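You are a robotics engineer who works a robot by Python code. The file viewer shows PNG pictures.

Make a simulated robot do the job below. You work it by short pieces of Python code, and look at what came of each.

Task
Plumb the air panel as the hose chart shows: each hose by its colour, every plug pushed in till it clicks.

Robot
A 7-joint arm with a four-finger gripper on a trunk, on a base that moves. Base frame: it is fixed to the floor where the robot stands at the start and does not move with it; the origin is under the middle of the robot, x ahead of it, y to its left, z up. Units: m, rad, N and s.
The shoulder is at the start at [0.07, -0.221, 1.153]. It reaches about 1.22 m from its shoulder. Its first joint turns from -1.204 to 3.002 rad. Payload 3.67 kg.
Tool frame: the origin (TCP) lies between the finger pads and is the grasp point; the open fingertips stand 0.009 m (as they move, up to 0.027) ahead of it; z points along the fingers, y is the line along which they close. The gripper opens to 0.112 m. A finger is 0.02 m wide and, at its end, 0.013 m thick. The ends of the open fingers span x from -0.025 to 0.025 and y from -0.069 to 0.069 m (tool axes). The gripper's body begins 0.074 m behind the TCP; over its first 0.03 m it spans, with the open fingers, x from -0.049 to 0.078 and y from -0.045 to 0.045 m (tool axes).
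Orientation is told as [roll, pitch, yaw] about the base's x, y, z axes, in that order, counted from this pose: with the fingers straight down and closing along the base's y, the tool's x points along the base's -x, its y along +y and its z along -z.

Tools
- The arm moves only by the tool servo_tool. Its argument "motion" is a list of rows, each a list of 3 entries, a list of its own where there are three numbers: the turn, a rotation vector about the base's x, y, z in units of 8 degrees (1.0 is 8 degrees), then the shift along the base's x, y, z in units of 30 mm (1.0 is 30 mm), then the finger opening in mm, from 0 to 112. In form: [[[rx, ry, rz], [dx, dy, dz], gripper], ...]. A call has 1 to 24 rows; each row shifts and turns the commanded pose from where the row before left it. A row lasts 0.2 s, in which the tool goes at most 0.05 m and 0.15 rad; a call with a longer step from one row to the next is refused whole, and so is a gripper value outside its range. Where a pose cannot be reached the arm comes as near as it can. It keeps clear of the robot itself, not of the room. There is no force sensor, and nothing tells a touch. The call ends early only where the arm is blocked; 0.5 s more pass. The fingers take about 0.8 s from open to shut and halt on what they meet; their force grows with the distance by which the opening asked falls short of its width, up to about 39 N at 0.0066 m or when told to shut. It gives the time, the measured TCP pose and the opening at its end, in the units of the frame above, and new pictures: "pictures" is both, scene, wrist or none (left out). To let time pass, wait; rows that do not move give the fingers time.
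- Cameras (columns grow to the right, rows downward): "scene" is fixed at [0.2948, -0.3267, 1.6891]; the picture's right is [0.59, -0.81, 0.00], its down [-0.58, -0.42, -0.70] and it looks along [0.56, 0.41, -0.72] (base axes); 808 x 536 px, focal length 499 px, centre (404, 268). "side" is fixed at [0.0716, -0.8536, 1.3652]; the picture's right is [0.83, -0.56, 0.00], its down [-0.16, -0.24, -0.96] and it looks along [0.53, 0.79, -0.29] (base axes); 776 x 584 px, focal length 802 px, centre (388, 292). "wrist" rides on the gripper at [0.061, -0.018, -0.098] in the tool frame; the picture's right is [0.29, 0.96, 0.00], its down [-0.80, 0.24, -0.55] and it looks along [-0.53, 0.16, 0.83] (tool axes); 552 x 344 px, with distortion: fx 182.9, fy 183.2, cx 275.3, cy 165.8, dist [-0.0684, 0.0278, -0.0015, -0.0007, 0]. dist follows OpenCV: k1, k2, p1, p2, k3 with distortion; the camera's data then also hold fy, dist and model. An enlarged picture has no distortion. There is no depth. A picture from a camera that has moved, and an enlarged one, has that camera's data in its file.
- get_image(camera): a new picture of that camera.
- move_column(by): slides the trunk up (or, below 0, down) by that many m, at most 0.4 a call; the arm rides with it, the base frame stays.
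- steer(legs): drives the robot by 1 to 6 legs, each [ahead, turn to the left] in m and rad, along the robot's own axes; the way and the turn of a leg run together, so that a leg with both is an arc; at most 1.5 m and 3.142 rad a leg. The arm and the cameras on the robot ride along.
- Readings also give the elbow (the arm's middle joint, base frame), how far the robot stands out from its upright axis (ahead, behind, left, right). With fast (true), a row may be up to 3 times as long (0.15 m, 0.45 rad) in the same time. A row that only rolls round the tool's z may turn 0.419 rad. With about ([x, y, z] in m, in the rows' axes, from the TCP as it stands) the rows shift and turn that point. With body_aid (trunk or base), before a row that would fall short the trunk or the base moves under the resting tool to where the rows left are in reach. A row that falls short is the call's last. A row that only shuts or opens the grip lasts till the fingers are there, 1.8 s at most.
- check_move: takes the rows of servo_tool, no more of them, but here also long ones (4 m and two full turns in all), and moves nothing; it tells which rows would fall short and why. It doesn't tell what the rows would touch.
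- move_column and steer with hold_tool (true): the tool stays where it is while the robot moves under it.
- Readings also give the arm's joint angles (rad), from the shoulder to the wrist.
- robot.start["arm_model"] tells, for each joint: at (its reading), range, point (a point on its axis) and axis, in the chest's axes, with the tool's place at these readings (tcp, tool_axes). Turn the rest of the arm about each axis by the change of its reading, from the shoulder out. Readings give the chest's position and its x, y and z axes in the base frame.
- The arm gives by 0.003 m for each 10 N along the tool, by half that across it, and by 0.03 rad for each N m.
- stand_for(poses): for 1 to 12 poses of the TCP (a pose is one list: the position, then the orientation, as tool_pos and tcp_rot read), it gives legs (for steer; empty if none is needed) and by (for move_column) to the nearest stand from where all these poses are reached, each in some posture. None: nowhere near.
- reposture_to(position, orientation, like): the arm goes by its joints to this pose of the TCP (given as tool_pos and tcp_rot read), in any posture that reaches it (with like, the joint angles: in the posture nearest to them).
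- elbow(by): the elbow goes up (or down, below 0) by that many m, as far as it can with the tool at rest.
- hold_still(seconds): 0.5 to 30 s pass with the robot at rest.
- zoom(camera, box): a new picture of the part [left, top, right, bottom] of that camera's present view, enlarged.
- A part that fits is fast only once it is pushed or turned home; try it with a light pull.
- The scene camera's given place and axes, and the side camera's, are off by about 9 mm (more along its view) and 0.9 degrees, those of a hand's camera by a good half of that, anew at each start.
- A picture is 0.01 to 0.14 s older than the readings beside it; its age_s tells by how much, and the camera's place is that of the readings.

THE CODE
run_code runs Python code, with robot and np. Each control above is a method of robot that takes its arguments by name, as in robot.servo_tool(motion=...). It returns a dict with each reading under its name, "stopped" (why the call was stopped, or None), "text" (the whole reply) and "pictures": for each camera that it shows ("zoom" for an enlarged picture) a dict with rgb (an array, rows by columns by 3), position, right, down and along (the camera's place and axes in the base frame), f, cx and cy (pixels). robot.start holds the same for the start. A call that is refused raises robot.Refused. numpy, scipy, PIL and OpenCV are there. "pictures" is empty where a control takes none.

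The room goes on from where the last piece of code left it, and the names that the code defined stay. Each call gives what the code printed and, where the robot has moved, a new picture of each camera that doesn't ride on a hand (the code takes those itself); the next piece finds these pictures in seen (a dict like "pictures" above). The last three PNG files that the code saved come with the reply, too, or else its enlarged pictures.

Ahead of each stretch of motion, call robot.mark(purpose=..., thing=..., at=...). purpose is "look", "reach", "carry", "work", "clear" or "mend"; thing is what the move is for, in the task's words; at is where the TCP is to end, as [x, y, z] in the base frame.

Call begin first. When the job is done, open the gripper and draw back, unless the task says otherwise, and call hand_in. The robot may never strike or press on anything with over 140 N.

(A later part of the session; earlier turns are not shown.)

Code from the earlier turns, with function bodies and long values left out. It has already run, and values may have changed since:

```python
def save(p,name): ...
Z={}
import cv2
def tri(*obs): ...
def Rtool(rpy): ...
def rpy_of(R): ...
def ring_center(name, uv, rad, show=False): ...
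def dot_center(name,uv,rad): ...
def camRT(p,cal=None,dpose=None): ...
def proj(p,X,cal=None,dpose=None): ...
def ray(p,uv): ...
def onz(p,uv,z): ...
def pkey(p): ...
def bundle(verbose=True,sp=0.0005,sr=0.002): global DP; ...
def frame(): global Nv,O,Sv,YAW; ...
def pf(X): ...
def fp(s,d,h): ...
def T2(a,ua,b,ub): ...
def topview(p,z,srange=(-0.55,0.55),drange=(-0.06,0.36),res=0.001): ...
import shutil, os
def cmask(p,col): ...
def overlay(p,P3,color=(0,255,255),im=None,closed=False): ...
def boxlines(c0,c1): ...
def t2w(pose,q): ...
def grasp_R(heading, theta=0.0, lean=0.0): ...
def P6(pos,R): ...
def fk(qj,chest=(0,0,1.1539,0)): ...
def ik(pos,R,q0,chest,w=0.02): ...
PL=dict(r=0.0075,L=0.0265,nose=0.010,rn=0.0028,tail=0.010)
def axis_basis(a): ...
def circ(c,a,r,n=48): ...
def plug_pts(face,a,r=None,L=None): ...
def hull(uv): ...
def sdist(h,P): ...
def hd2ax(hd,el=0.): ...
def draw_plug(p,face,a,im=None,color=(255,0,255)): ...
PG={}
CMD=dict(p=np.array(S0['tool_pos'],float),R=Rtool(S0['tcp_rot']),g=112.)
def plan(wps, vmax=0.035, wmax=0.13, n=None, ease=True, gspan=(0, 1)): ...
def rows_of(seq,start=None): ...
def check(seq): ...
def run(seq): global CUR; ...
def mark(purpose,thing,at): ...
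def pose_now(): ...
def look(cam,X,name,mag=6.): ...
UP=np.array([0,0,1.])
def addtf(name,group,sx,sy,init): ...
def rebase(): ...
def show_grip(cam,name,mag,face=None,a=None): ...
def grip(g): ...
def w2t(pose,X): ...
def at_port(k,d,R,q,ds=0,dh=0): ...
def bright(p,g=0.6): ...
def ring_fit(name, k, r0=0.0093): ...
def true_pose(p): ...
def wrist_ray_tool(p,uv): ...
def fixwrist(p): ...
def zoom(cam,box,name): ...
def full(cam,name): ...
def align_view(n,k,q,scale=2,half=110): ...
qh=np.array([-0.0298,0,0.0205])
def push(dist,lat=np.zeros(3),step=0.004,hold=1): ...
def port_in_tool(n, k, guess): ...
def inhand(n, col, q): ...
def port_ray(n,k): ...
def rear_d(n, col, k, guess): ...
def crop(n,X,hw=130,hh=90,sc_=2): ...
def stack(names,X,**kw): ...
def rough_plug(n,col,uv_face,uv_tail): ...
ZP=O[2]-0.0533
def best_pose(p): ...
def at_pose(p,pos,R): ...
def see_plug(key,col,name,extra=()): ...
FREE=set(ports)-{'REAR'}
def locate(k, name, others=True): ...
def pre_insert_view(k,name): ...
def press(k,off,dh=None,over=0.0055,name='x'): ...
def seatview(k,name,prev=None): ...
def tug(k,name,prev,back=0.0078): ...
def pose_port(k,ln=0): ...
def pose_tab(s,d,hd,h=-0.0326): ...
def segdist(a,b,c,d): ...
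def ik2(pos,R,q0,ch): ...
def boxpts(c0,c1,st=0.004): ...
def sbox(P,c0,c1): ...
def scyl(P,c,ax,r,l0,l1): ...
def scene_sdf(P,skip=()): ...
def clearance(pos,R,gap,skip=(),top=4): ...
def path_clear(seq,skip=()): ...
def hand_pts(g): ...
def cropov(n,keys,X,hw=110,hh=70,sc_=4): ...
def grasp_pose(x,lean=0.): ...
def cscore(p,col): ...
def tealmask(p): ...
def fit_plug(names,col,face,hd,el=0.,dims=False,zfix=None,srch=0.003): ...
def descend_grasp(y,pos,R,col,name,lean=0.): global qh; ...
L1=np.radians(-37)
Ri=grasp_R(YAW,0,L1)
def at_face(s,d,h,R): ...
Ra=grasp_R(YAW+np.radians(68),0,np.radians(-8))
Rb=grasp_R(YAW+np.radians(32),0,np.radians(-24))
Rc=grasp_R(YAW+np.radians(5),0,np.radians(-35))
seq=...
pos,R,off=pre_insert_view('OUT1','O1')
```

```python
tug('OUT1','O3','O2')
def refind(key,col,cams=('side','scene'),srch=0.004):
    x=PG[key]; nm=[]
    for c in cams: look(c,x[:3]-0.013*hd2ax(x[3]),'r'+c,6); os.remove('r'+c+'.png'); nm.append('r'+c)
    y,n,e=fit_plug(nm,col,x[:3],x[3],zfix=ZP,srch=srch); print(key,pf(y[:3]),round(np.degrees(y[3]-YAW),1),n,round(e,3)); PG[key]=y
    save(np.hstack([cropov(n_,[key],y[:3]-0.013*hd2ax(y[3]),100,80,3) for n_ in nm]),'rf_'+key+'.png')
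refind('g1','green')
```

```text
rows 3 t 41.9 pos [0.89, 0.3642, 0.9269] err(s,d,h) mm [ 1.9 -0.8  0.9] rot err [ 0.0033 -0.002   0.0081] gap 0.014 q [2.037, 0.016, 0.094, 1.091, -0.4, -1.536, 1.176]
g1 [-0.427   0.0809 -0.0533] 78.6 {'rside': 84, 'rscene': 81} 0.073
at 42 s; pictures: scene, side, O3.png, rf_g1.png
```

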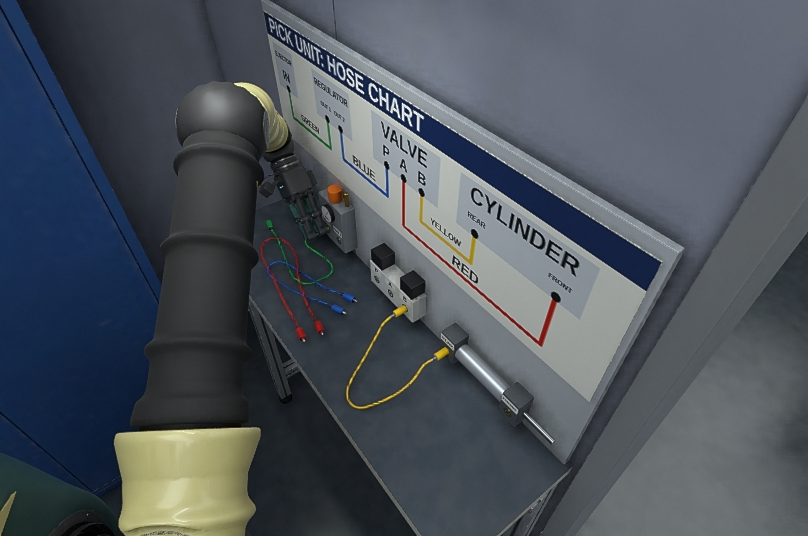

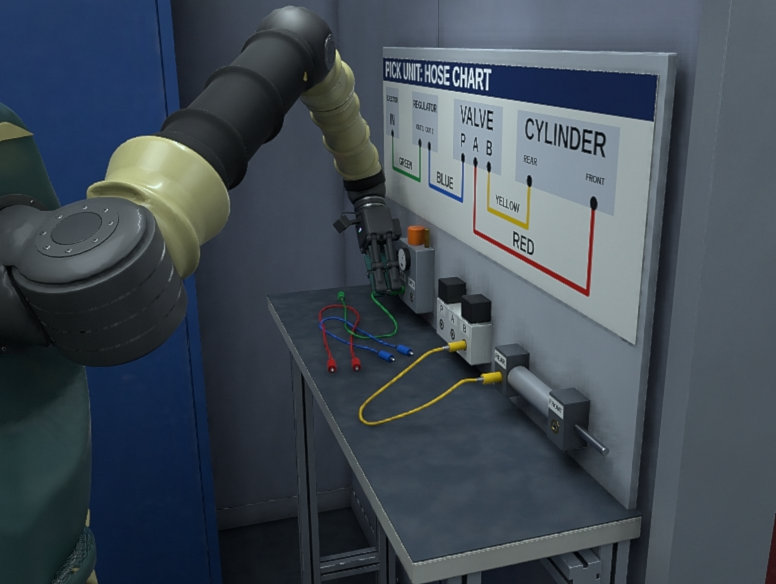

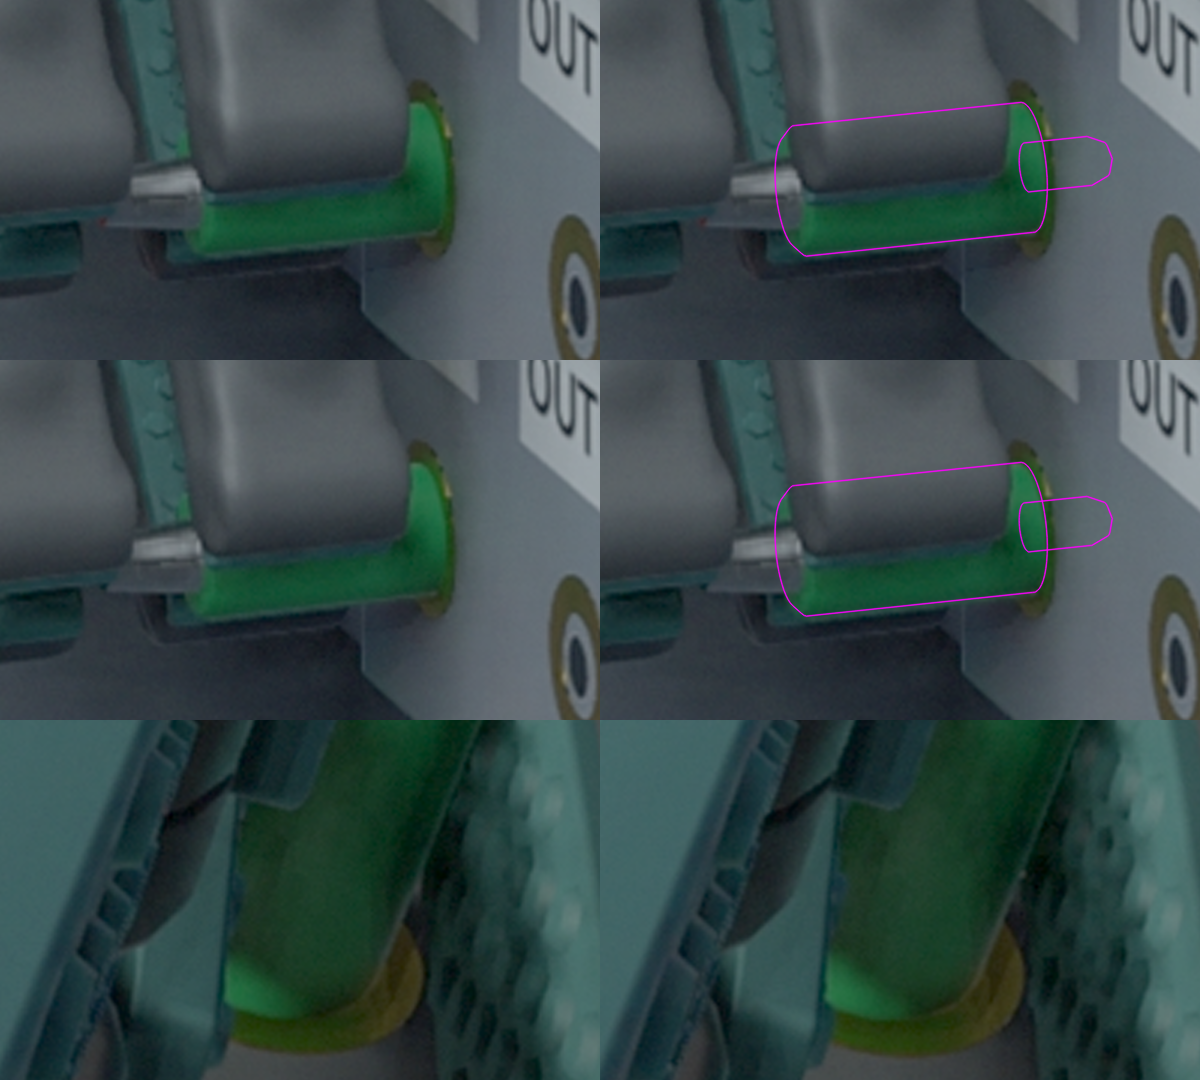

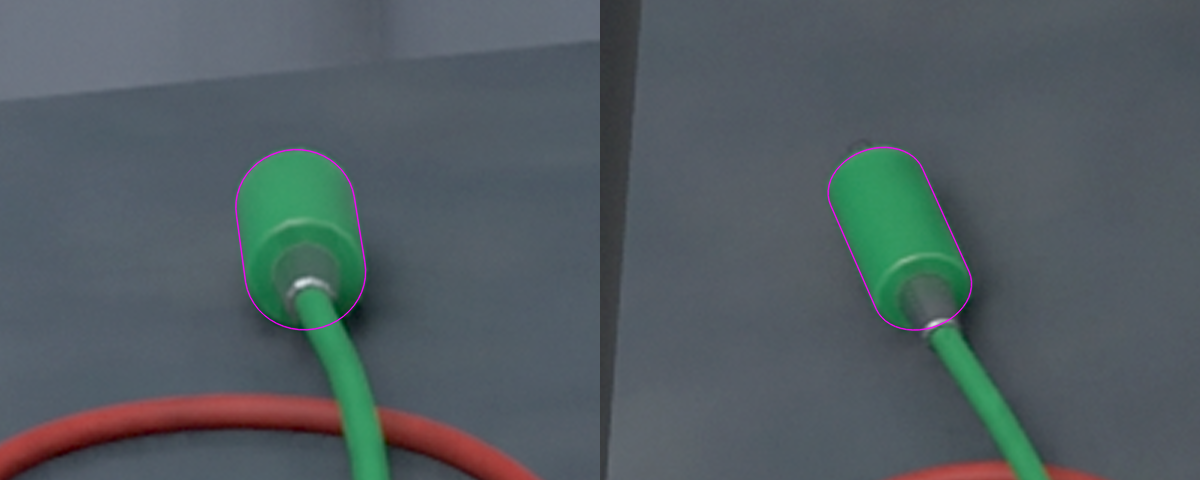

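```python
FREE.discard('OUT1')
p0=CMD['p'].copy(); z=CMD['R'][:,2]; pg,Rg=grasp_pose(PG['g1']); pre=pg+0.032*UP
mark('clear','green hose plug in regulator OUT 1',p0-0.028*z-0.008*Nv); grip(24.)
seq=plan([(p0-0.028*z-0.008*Nv,None,None),(fp(-0.35,0.075,0.04),grasp_R(YAW+np.radians(40),0,np.radians(-15)),26),(pre,Rg,26)],vmax=0.03)
check(seq); path_clear(seq); mark('reach','second green hose plug',pg); run(seq)
y,pos,R=see_plug('g1','green','p7')
```

```text
rows 1 t 42.8 pos [0.8884, 0.365, 0.9264] err(s,d,h) mm [1.6 0.9 0.4] rot err [ 0.0027 -0.004   0.0081] gap 0.0236 q [2.035, 0.014, 0.093, 1.091, -0.4, -1.534, 1.178]
check: every row is in reach
least clearance [((8.9, 'finger', 'plugOUT1'), 0), ((21.2, 'knuckle', 'reg'), 1), ((26.4, 'finger', 'reg'), 2)]
rows 15 t 46.3 pos [0.8751, 0.5027, 0.9085] err(s,d,h) mm [ 1.4  0.1 -0.1] rot err [-0.0009  0.0005  0.0026] gap 0.0262 q [2.046, 0.223, 0.522, 1.222, -0.674, -1.019, 0.082]
wrist sees plug at [-0.4266  0.0807 -0.0533] 78.55233728437567 was [-0.427   0.0809 -0.0533] 78.64024279579198 {'_w': 52} 0.07
at 46 s; pictures: scene, side, p7.png
```

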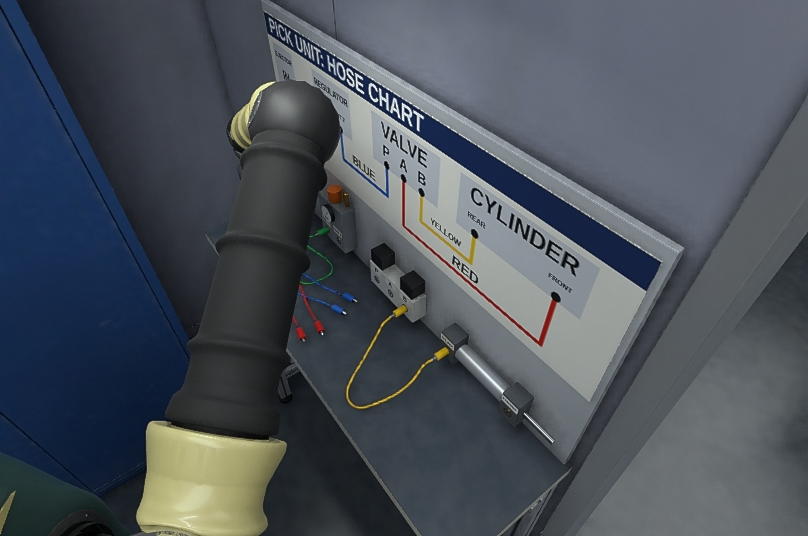

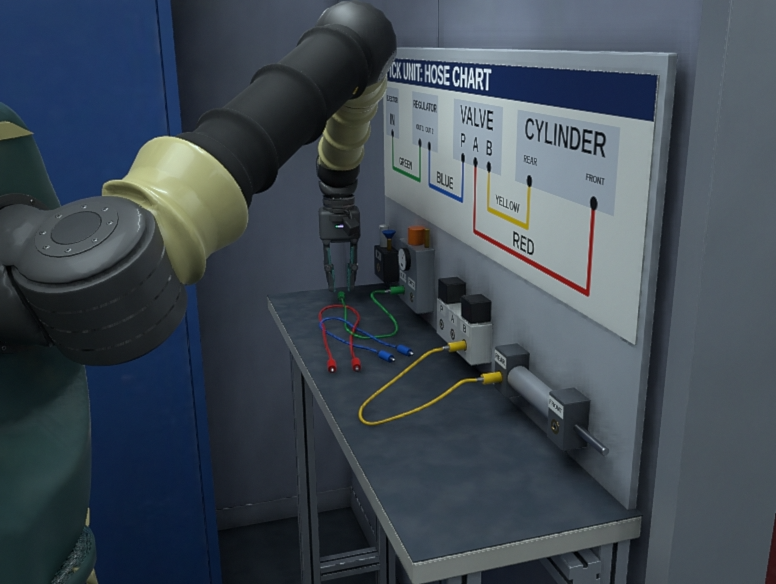

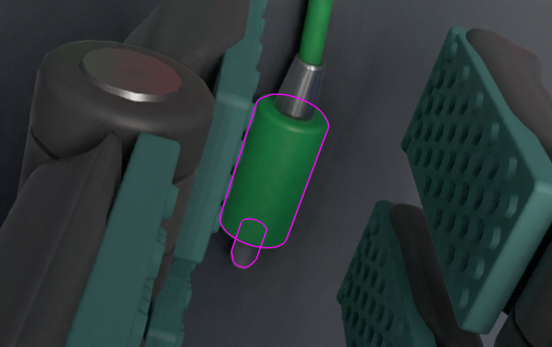

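```python
descend_grasp(y,pos,R,'green','p8')
look('side',t2w(pose_now(),[0,0,0.0]),'e2',6)
```

```text
rows 4 t 47.3 pos [0.8753, 0.5047, 0.8779] err(s,d,h) mm [-1.   0.6  1.3] rot err [-0.0009  0.0005  0.0021] gap 0.0259 q [2.009, 0.213, 0.51, 1.211, -0.674, -0.984, 0.082]
rows 1 t 47.9 pos [0.8748, 0.5041, 0.8785] err(s,d,h) mm [-0.3  0.9  1.9] rot err [-0.      0.      0.0021] gap 0.0141 q [2.007, 0.213, 0.51, 1.211, -0.674, -0.984, 0.082]
in hand [-0.0297  0.0002  0.0214] 0.001403056692299329 32 0.101
at 48 s; pictures: scene, side, p8.png, e2.png
```

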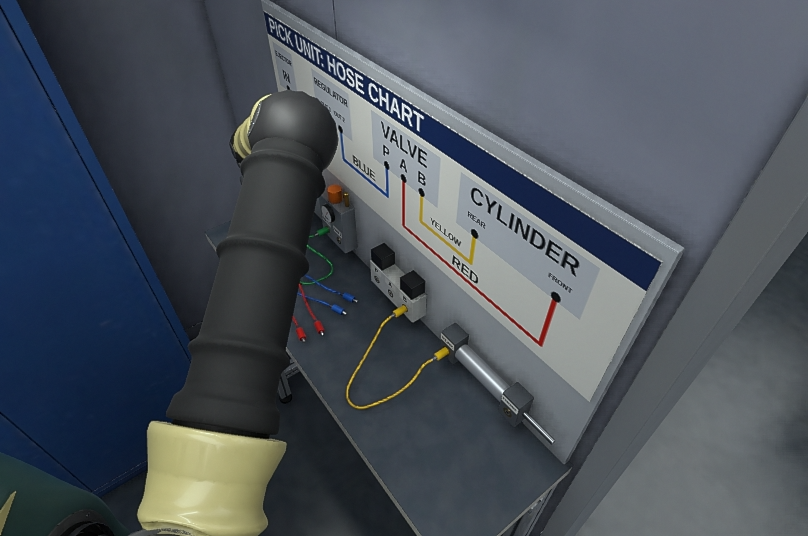

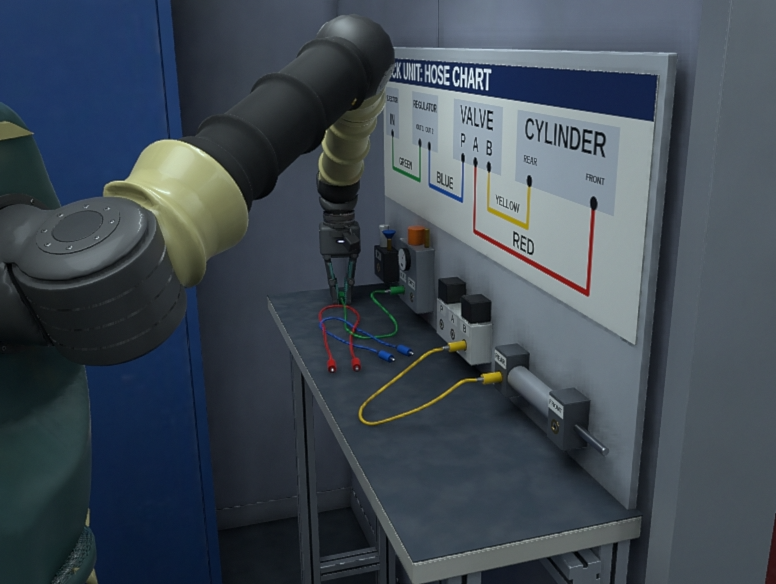

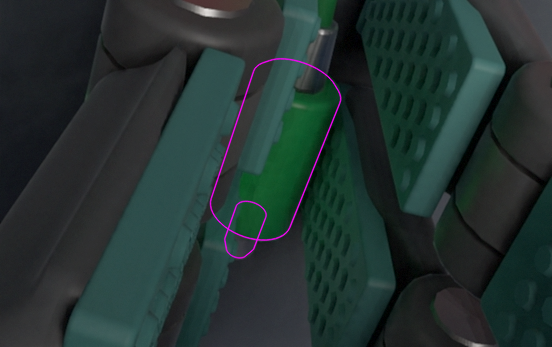

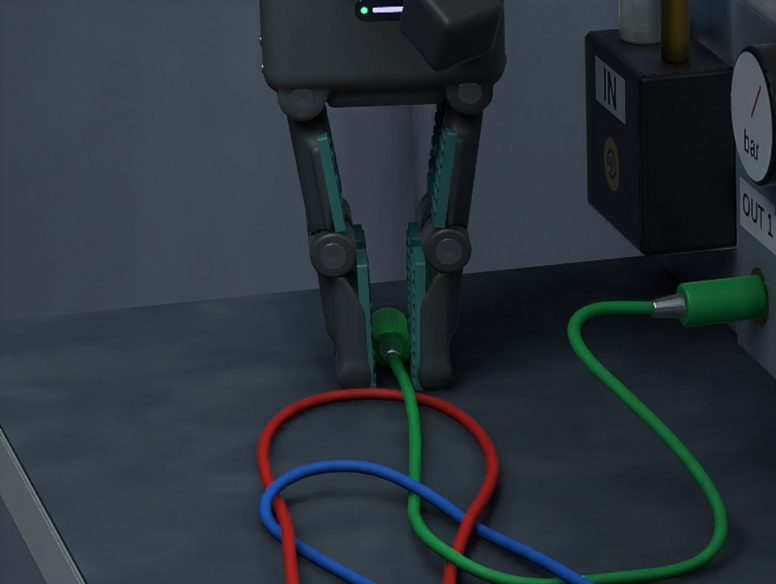

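```python
Ri=grasp_R(YAW); Ra=grasp_R(YAW+np.radians(66)); Rb=grasp_R(YAW+np.radians(8))
seq=plan([(at_face(-0.428,0.074,-0.03,Ra),Ra,None),(at_face(-0.423,0.03,0.0,Rb),Rb,None),(at_port('IN',0.0145,Ri,qh),Ri,None)],vmax=0.022,wmax=0.125)
check(seq); path_clear(seq); mark('carry','green hose plug to ejector IN',at_port('IN',0,Ri,qh)); run(seq)
pos,R,off=pre_insert_view('IN','I1')
look('side',fp(-0.24,0.11,-0.04),'h1',4)
```

```text
check: every row is in reach
least clearance [((10.0, 'finger', 'table'), 0), ((17.8, 'knuckle', 'ejector'), 12), ((19.6, 'back', 'sil'), 11)]
rows 13 t 50.9 pos [0.9215, 0.5152, 0.93] err(s,d,h) mm [ 0.1  2.1 -0.6] rot err [0.0003 0.001  0.0021] gap 0.0141 q [2.051, 0.089, 0.284, 1.045, -0.339, -1.051, 1.22]
rings [('IN', 51)] cost 1.17 shift [ 0.6  0.8  0.4  0.1 -0.2  0.3] face offset s,d,h mm [-0.61 14.95  0.39]
at 51 s; pictures: scene, side, I1s.png, I1al.png, h1.png
```

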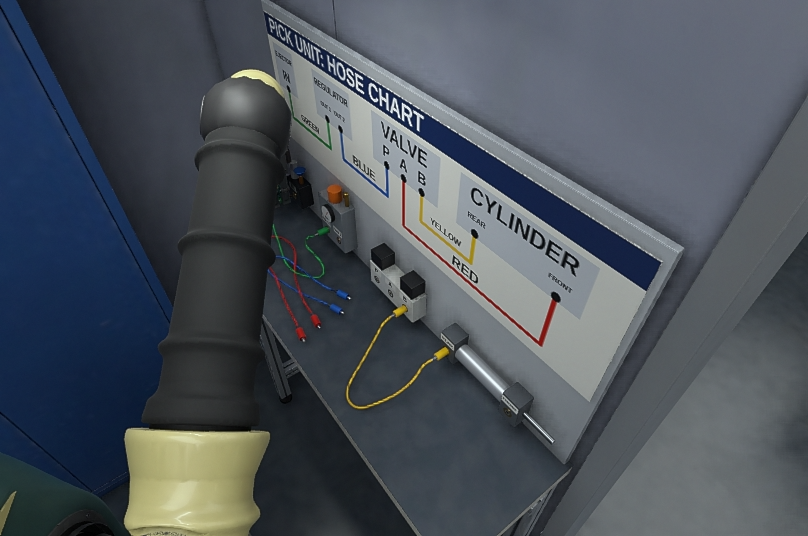

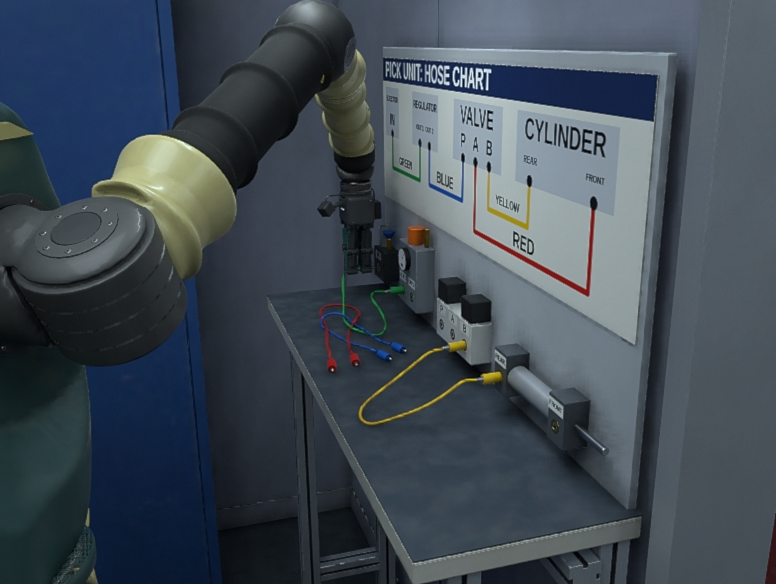

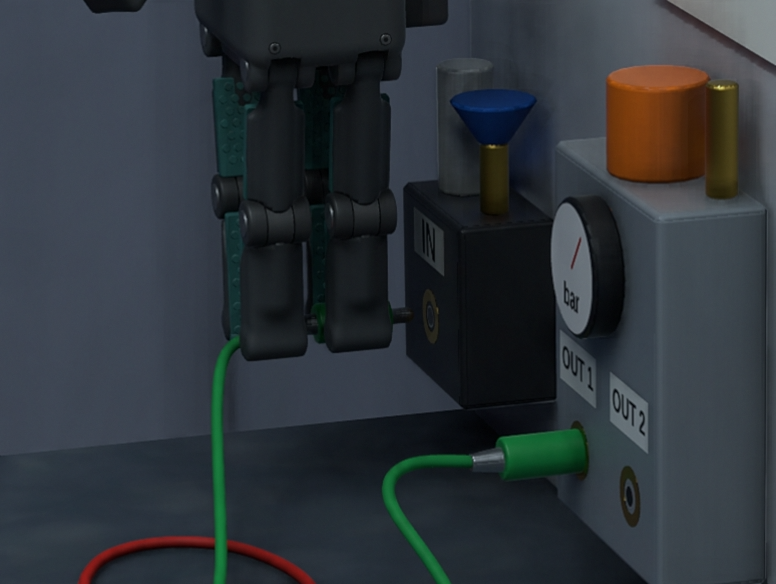

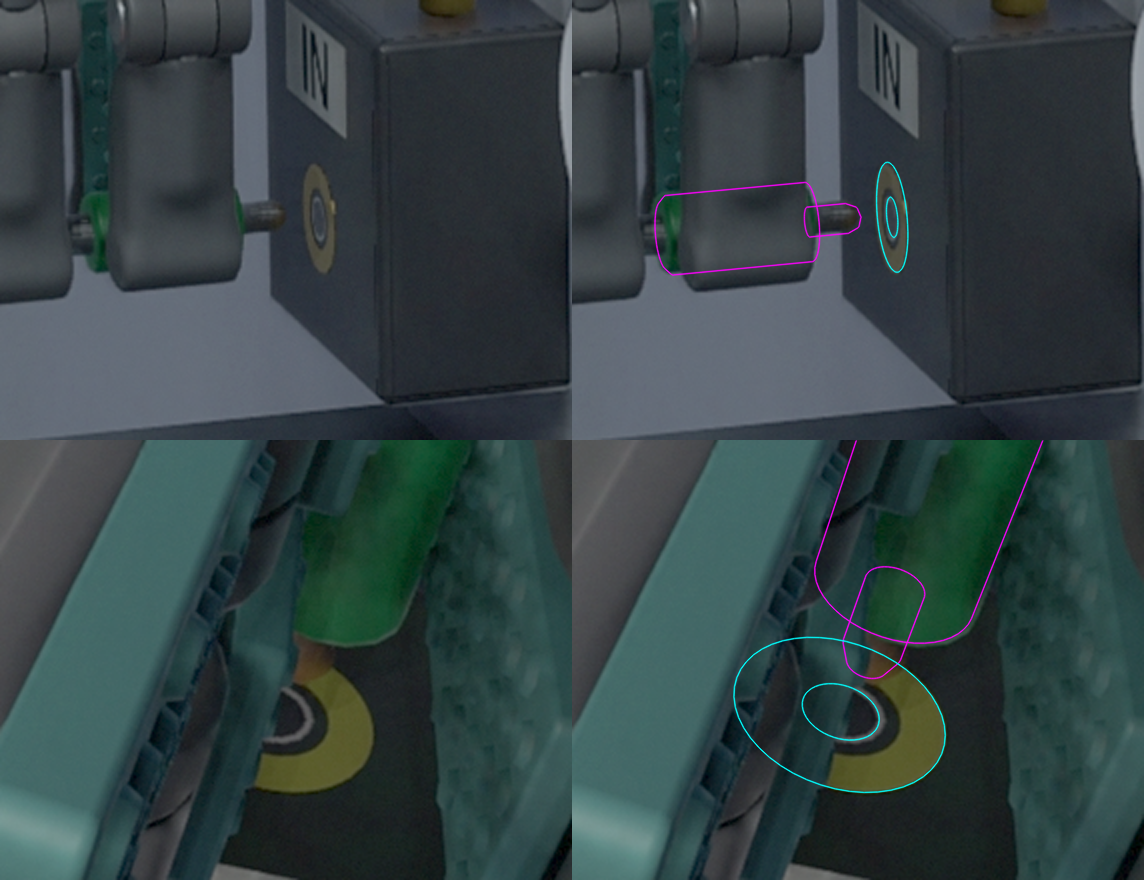

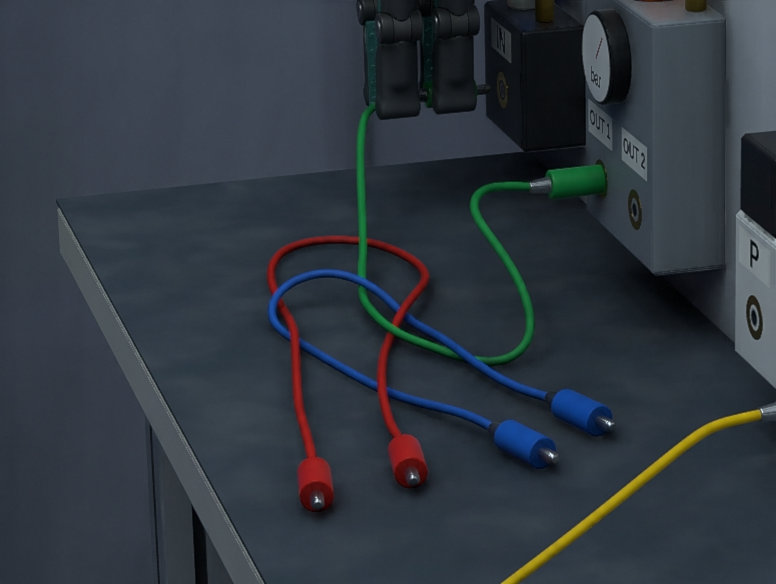

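```python
mark('work','green hose plug into ejector IN',CMD['p']+off[1]*Nv)
press('IN',off,dh=0.0007,over=0.006,name='I2')
```

```text
rows 7 t 52.5 pos [0.9374, 0.5096, 0.9285] err(s,d,h) mm [ 0.2  6.2 -1.4] rot err [-0.0008  0.0076  0.0011] gap 0.0141 q [2.028, 0.101, 0.283, 1.002, -0.333, -1.079, 1.194]
at 53 s; pictures: scene, side, I2.png
```

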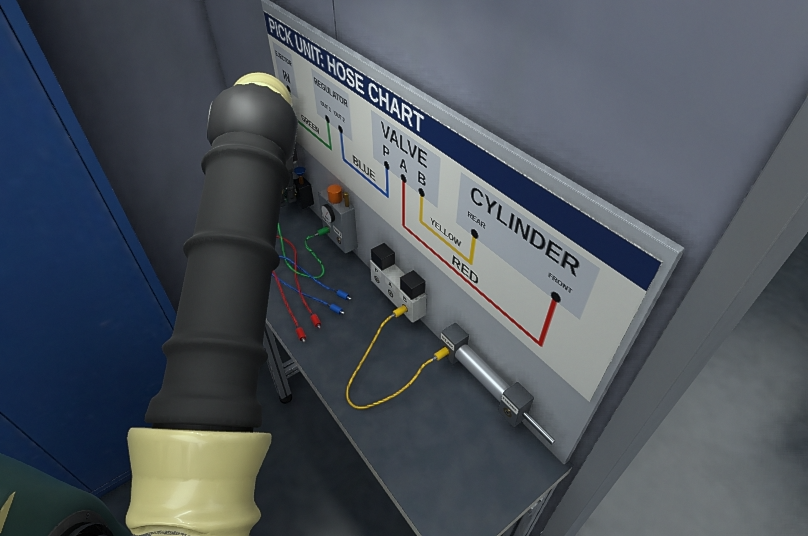

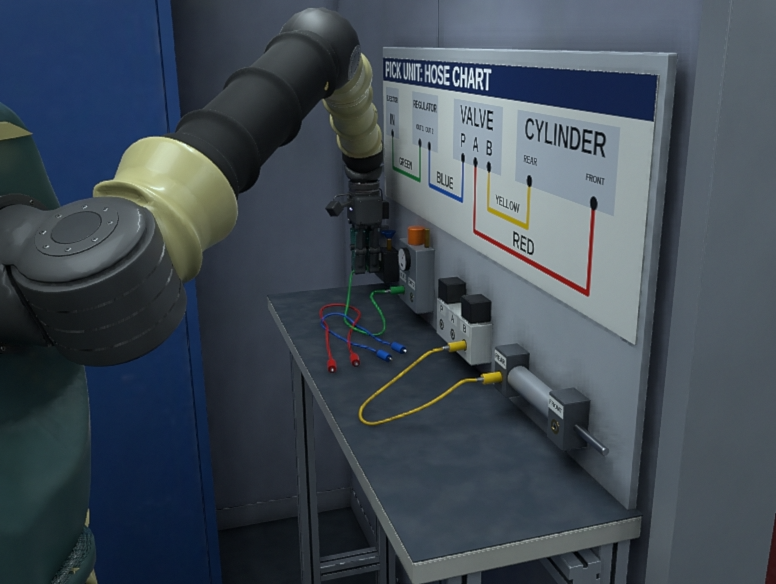

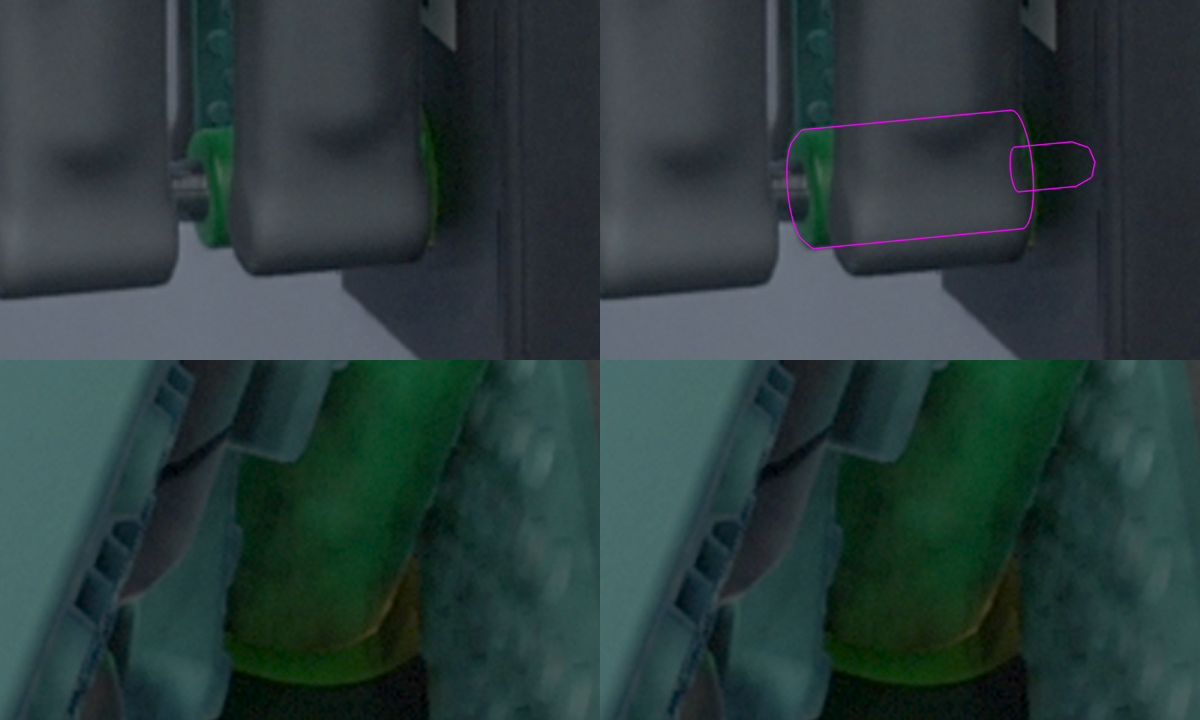

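```python
tug('IN','I3','I2',back=0.0083)
look('side',fp(-0.24,0.11,-0.04),'h1',5); full('wrist','h2'); save(cv2.resize(bright(Z['h2'],0.75),None,fx=2,fy=2,interpolation=cv2.INTER_CUBIC),'h2.png')
```

```text
rows 4 t 53.5 pos [0.9371, 0.5095, 0.9281] err(s,d,h) mm [ 0.4 -1.8 -1.8] rot err [-0.0012 -0.0038  0.0021] gap 0.0141 q [2.035, 0.098, 0.278, 1.014, -0.339, -1.063, 1.201]
at 54 s; pictures: scene, side, I3.png, h1.png, h2.png
```

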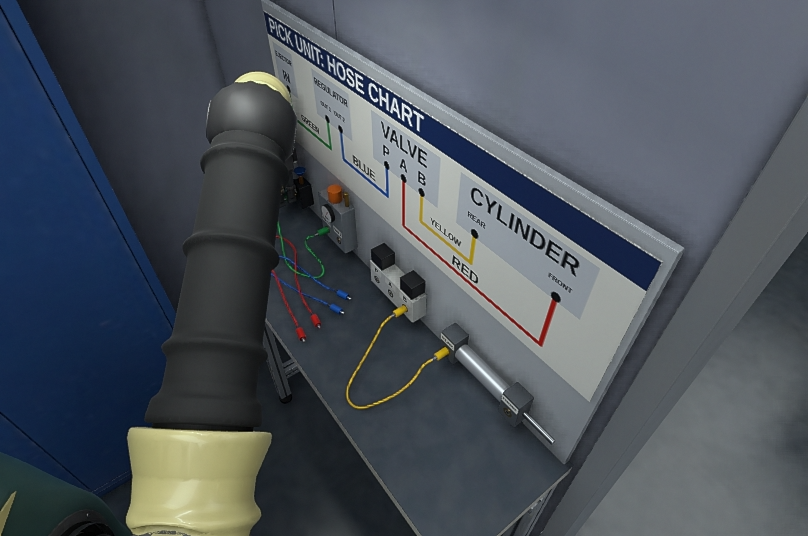

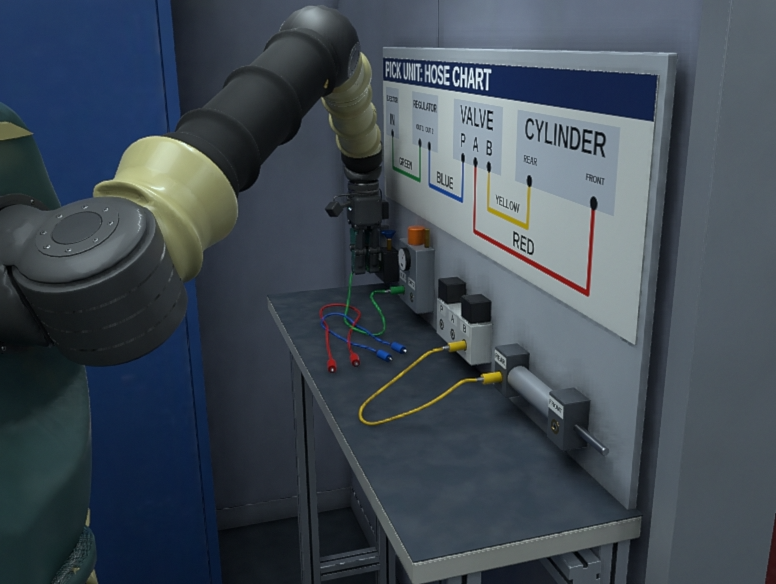

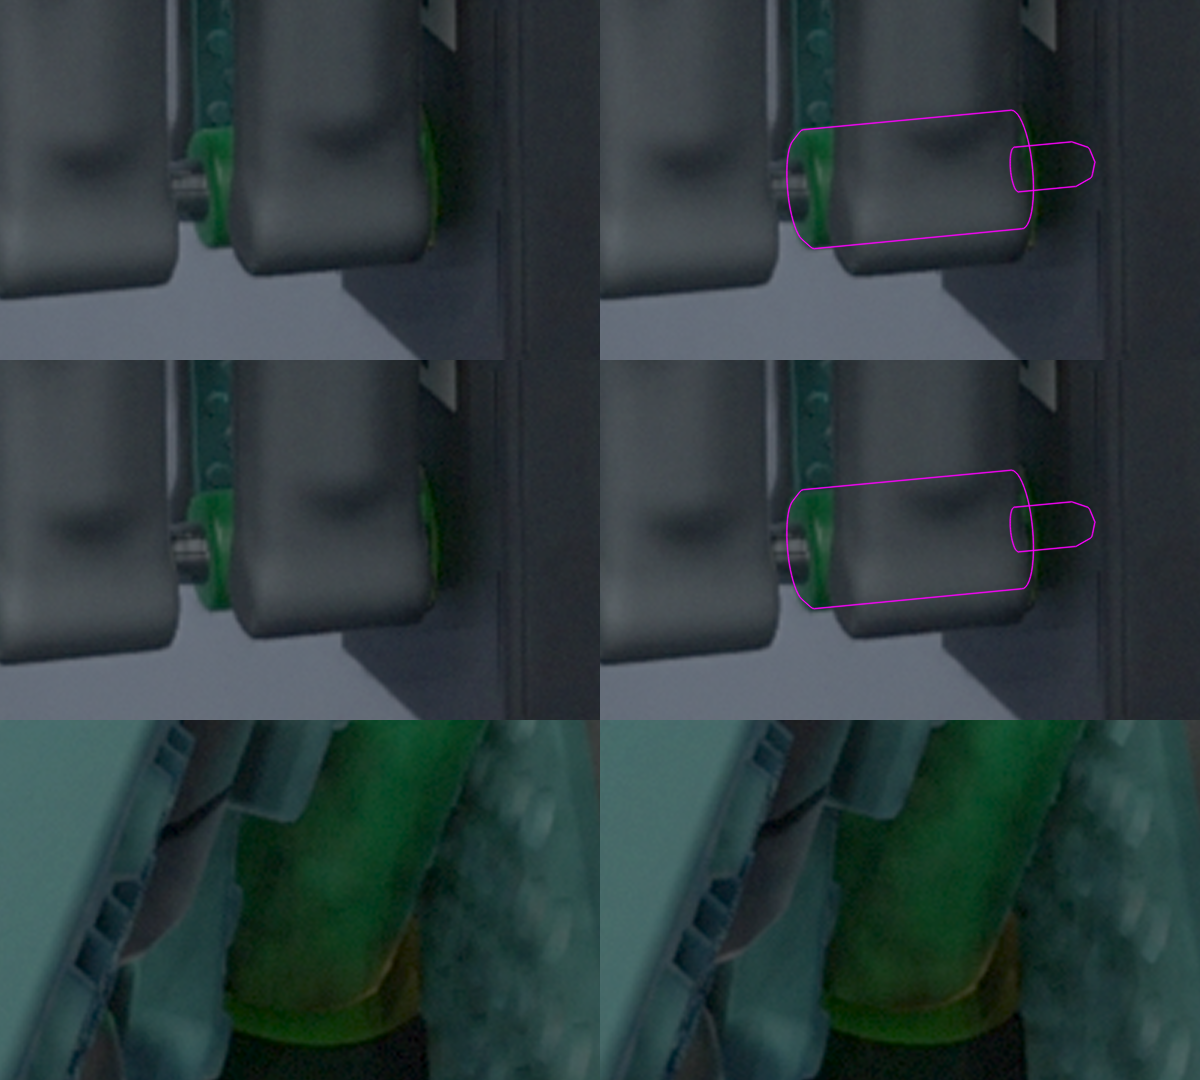

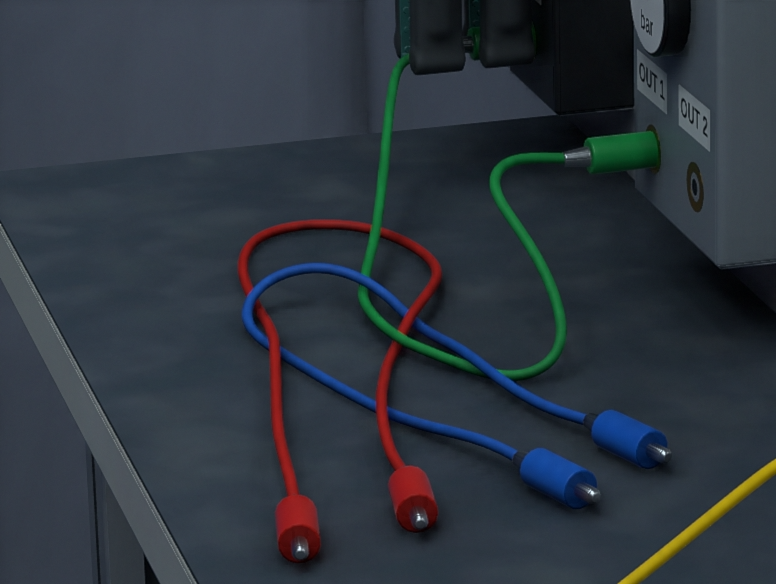

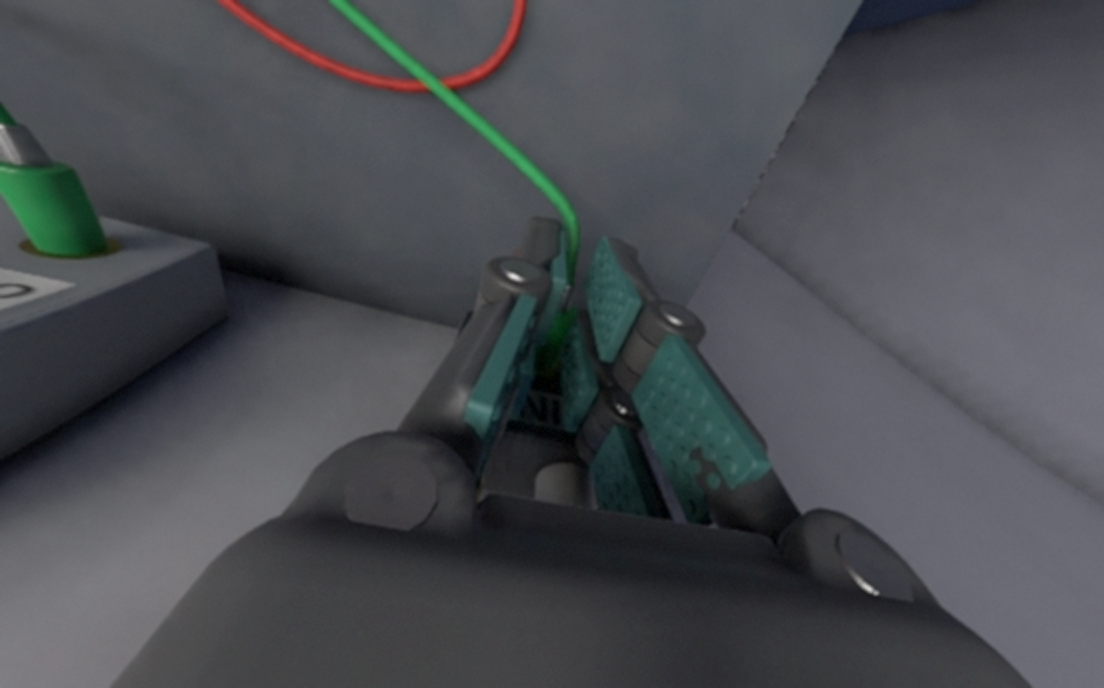

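```python
FREE.discard('IN')
def guess(key,n,uv_face,uv_tail):
    f,h=rough_plug(n,None,uv_face,uv_tail); PG[key]=np.r_[f,h,0,PL['r'],PL['L']]
guess('r2','h1',(417,508),(402,462)); refind('r2','red'); refind('r1','red')
```

```text
r2 [-0.0588  0.1473 -0.0533] -98.3 {'rside': 84, 'rscene': 84} 0.055
r1 [-0.0466  0.1903 -0.0533] -100.9 {'rside': 83, 'rscene': 84} 0.071
at 54 s; pictures: rf_r2.png, rf_r1.png
```

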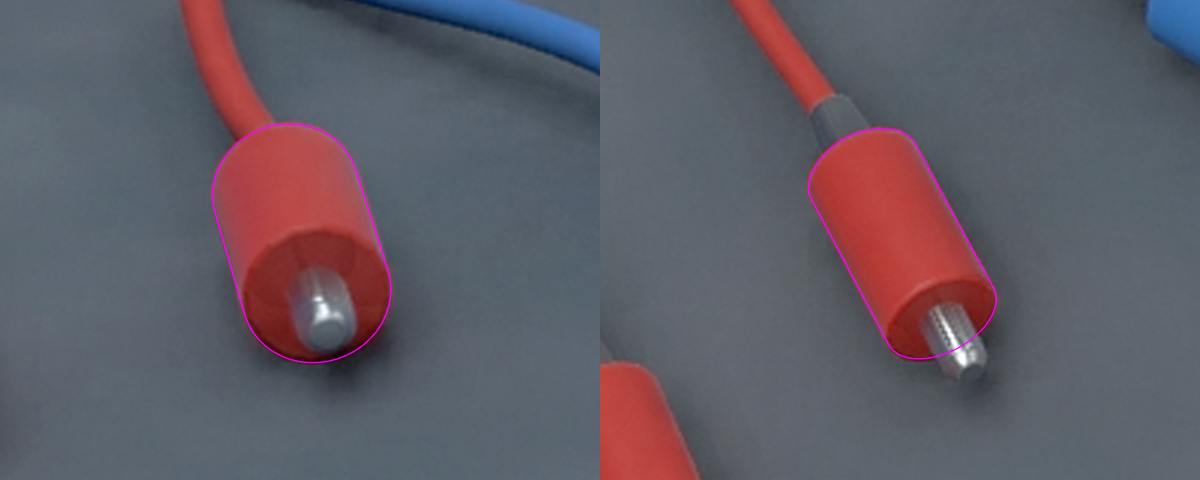

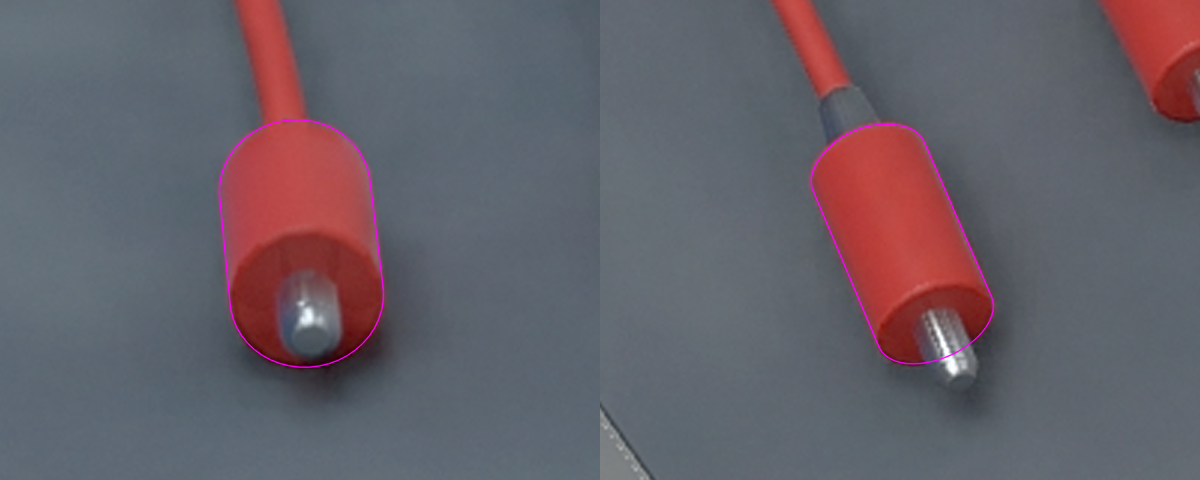

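```python
p0=CMD['p'].copy(); pg,Rg=grasp_pose(PG['r2']); pre=pg+0.032*UP
mark('clear','green hose plug in ejector IN',p0+0.03*UP-0.008*Nv); grip(26.)
seq=plan([(p0+0.03*UP-0.008*Nv,None,None),(fp(-0.27,0.115,0.06),grasp_R(YAW+np.radians(-48)),24),(pre+0.015*UP-0.01*Sv,grasp_R(PG['r2'][3]+0.04),23),(pre,Rg,23)],vmax=0.035)
check(seq); path_clear(seq); mark('reach','red hose plug',pg); run(seq)
y,pos,R=see_plug('r2','red','p9')
look('side',fp(-0.26,0.11,-0.04),'h1',5)
```

```text
rows 1 t 54.3 pos [0.9344, 0.5084, 0.9301] err(s,d,h) mm [2.2 0.4 0.2] rot err [-0.0012 -0.0038  0.0021] gap 0.0261 q [2.039, 0.096, 0.276, 1.021, -0.339, -1.059, 1.203]
check: every row is in reach
least clearance [((10.2, 'finger', 'ejector'), 0), ((20.8, 'finger', 'plugIN'), 1), ((28.3, 'finger', 'plugIN'), 2)]
rows 17 t 58.2 pos [0.7304, 0.2259, 0.9114] err(s,d,h) mm [1.3 1.6 2.8] rot err [-0.0049 -0.001   0.0004] gap 0.0234 q [2.505, -0.028, -0.12, 2.073, 0.206, -0.447, 2.443]
wrist sees plug at [-0.0586  0.1468 -0.0533] -98.30080131004907 was [-0.0588  0.1473 -0.0533] -98.27752242346259 {'_w': 48} 0.041
at 58 s; pictures: scene, side, p9.png, h1.png
```

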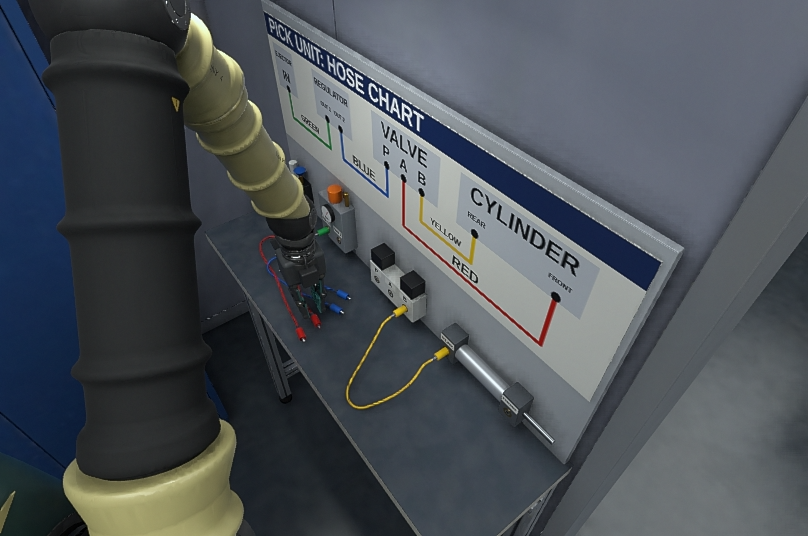

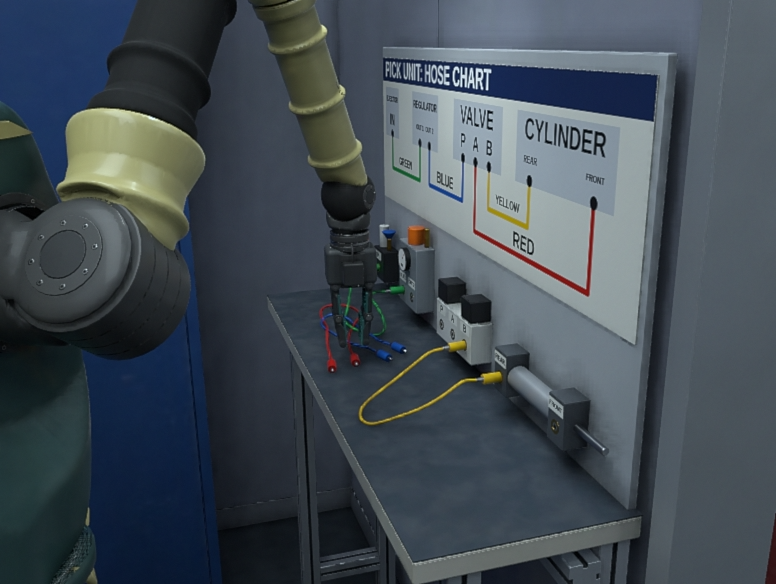

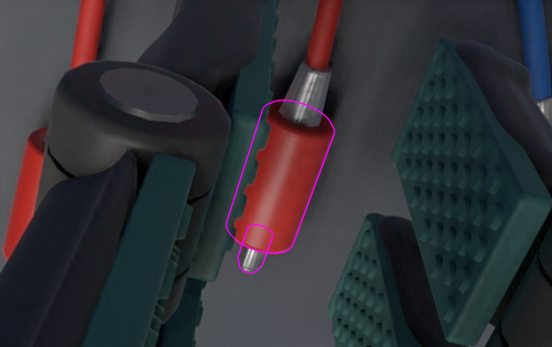

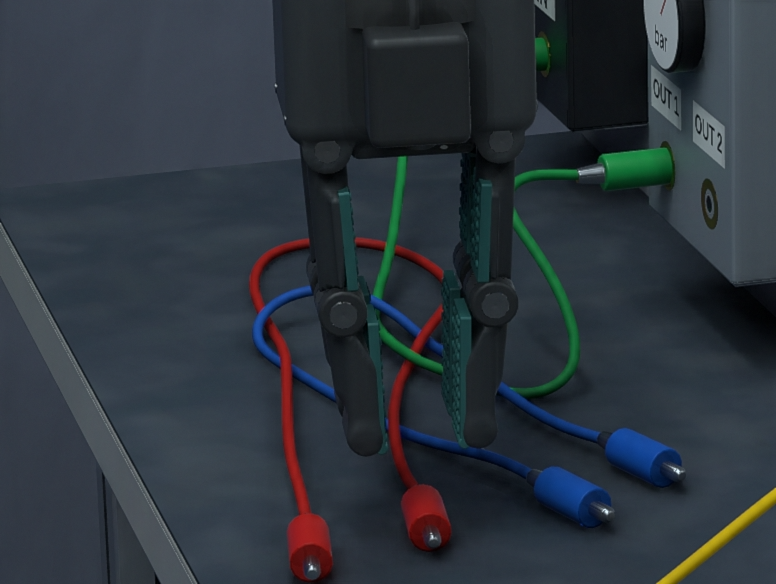

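```python
descend_grasp(y,pos,R,'red','p10')
look('side',t2w(pose_now(),[0,0,0.0]),'e2',6)
```

```text
rows 4 t 59.2 pos [0.7322, 0.2255, 0.878] err(s,d,h) mm [0.9 0.3 1.4] rot err [ 0.0003  0.0054 -0.0002] gap 0.0234 q [2.443, -0.012, -0.113, 2.063, 0.218, -0.396, 2.428]
rows 1 t 59.8 pos [0.7325, 0.2253, 0.8775] err(s,d,h) mm [ 1.  -0.1  0.9] rot err [0.0022 0.     0.0008] gap 0.0135 q [2.443, -0.012, -0.115, 2.065, 0.218, -0.393, 2.428]
in hand [-0.0323  0.0003  0.021 ] 0.005724385329870444 42 0.025
at 60 s; pictures: scene, side, p10.png, e2.png
```

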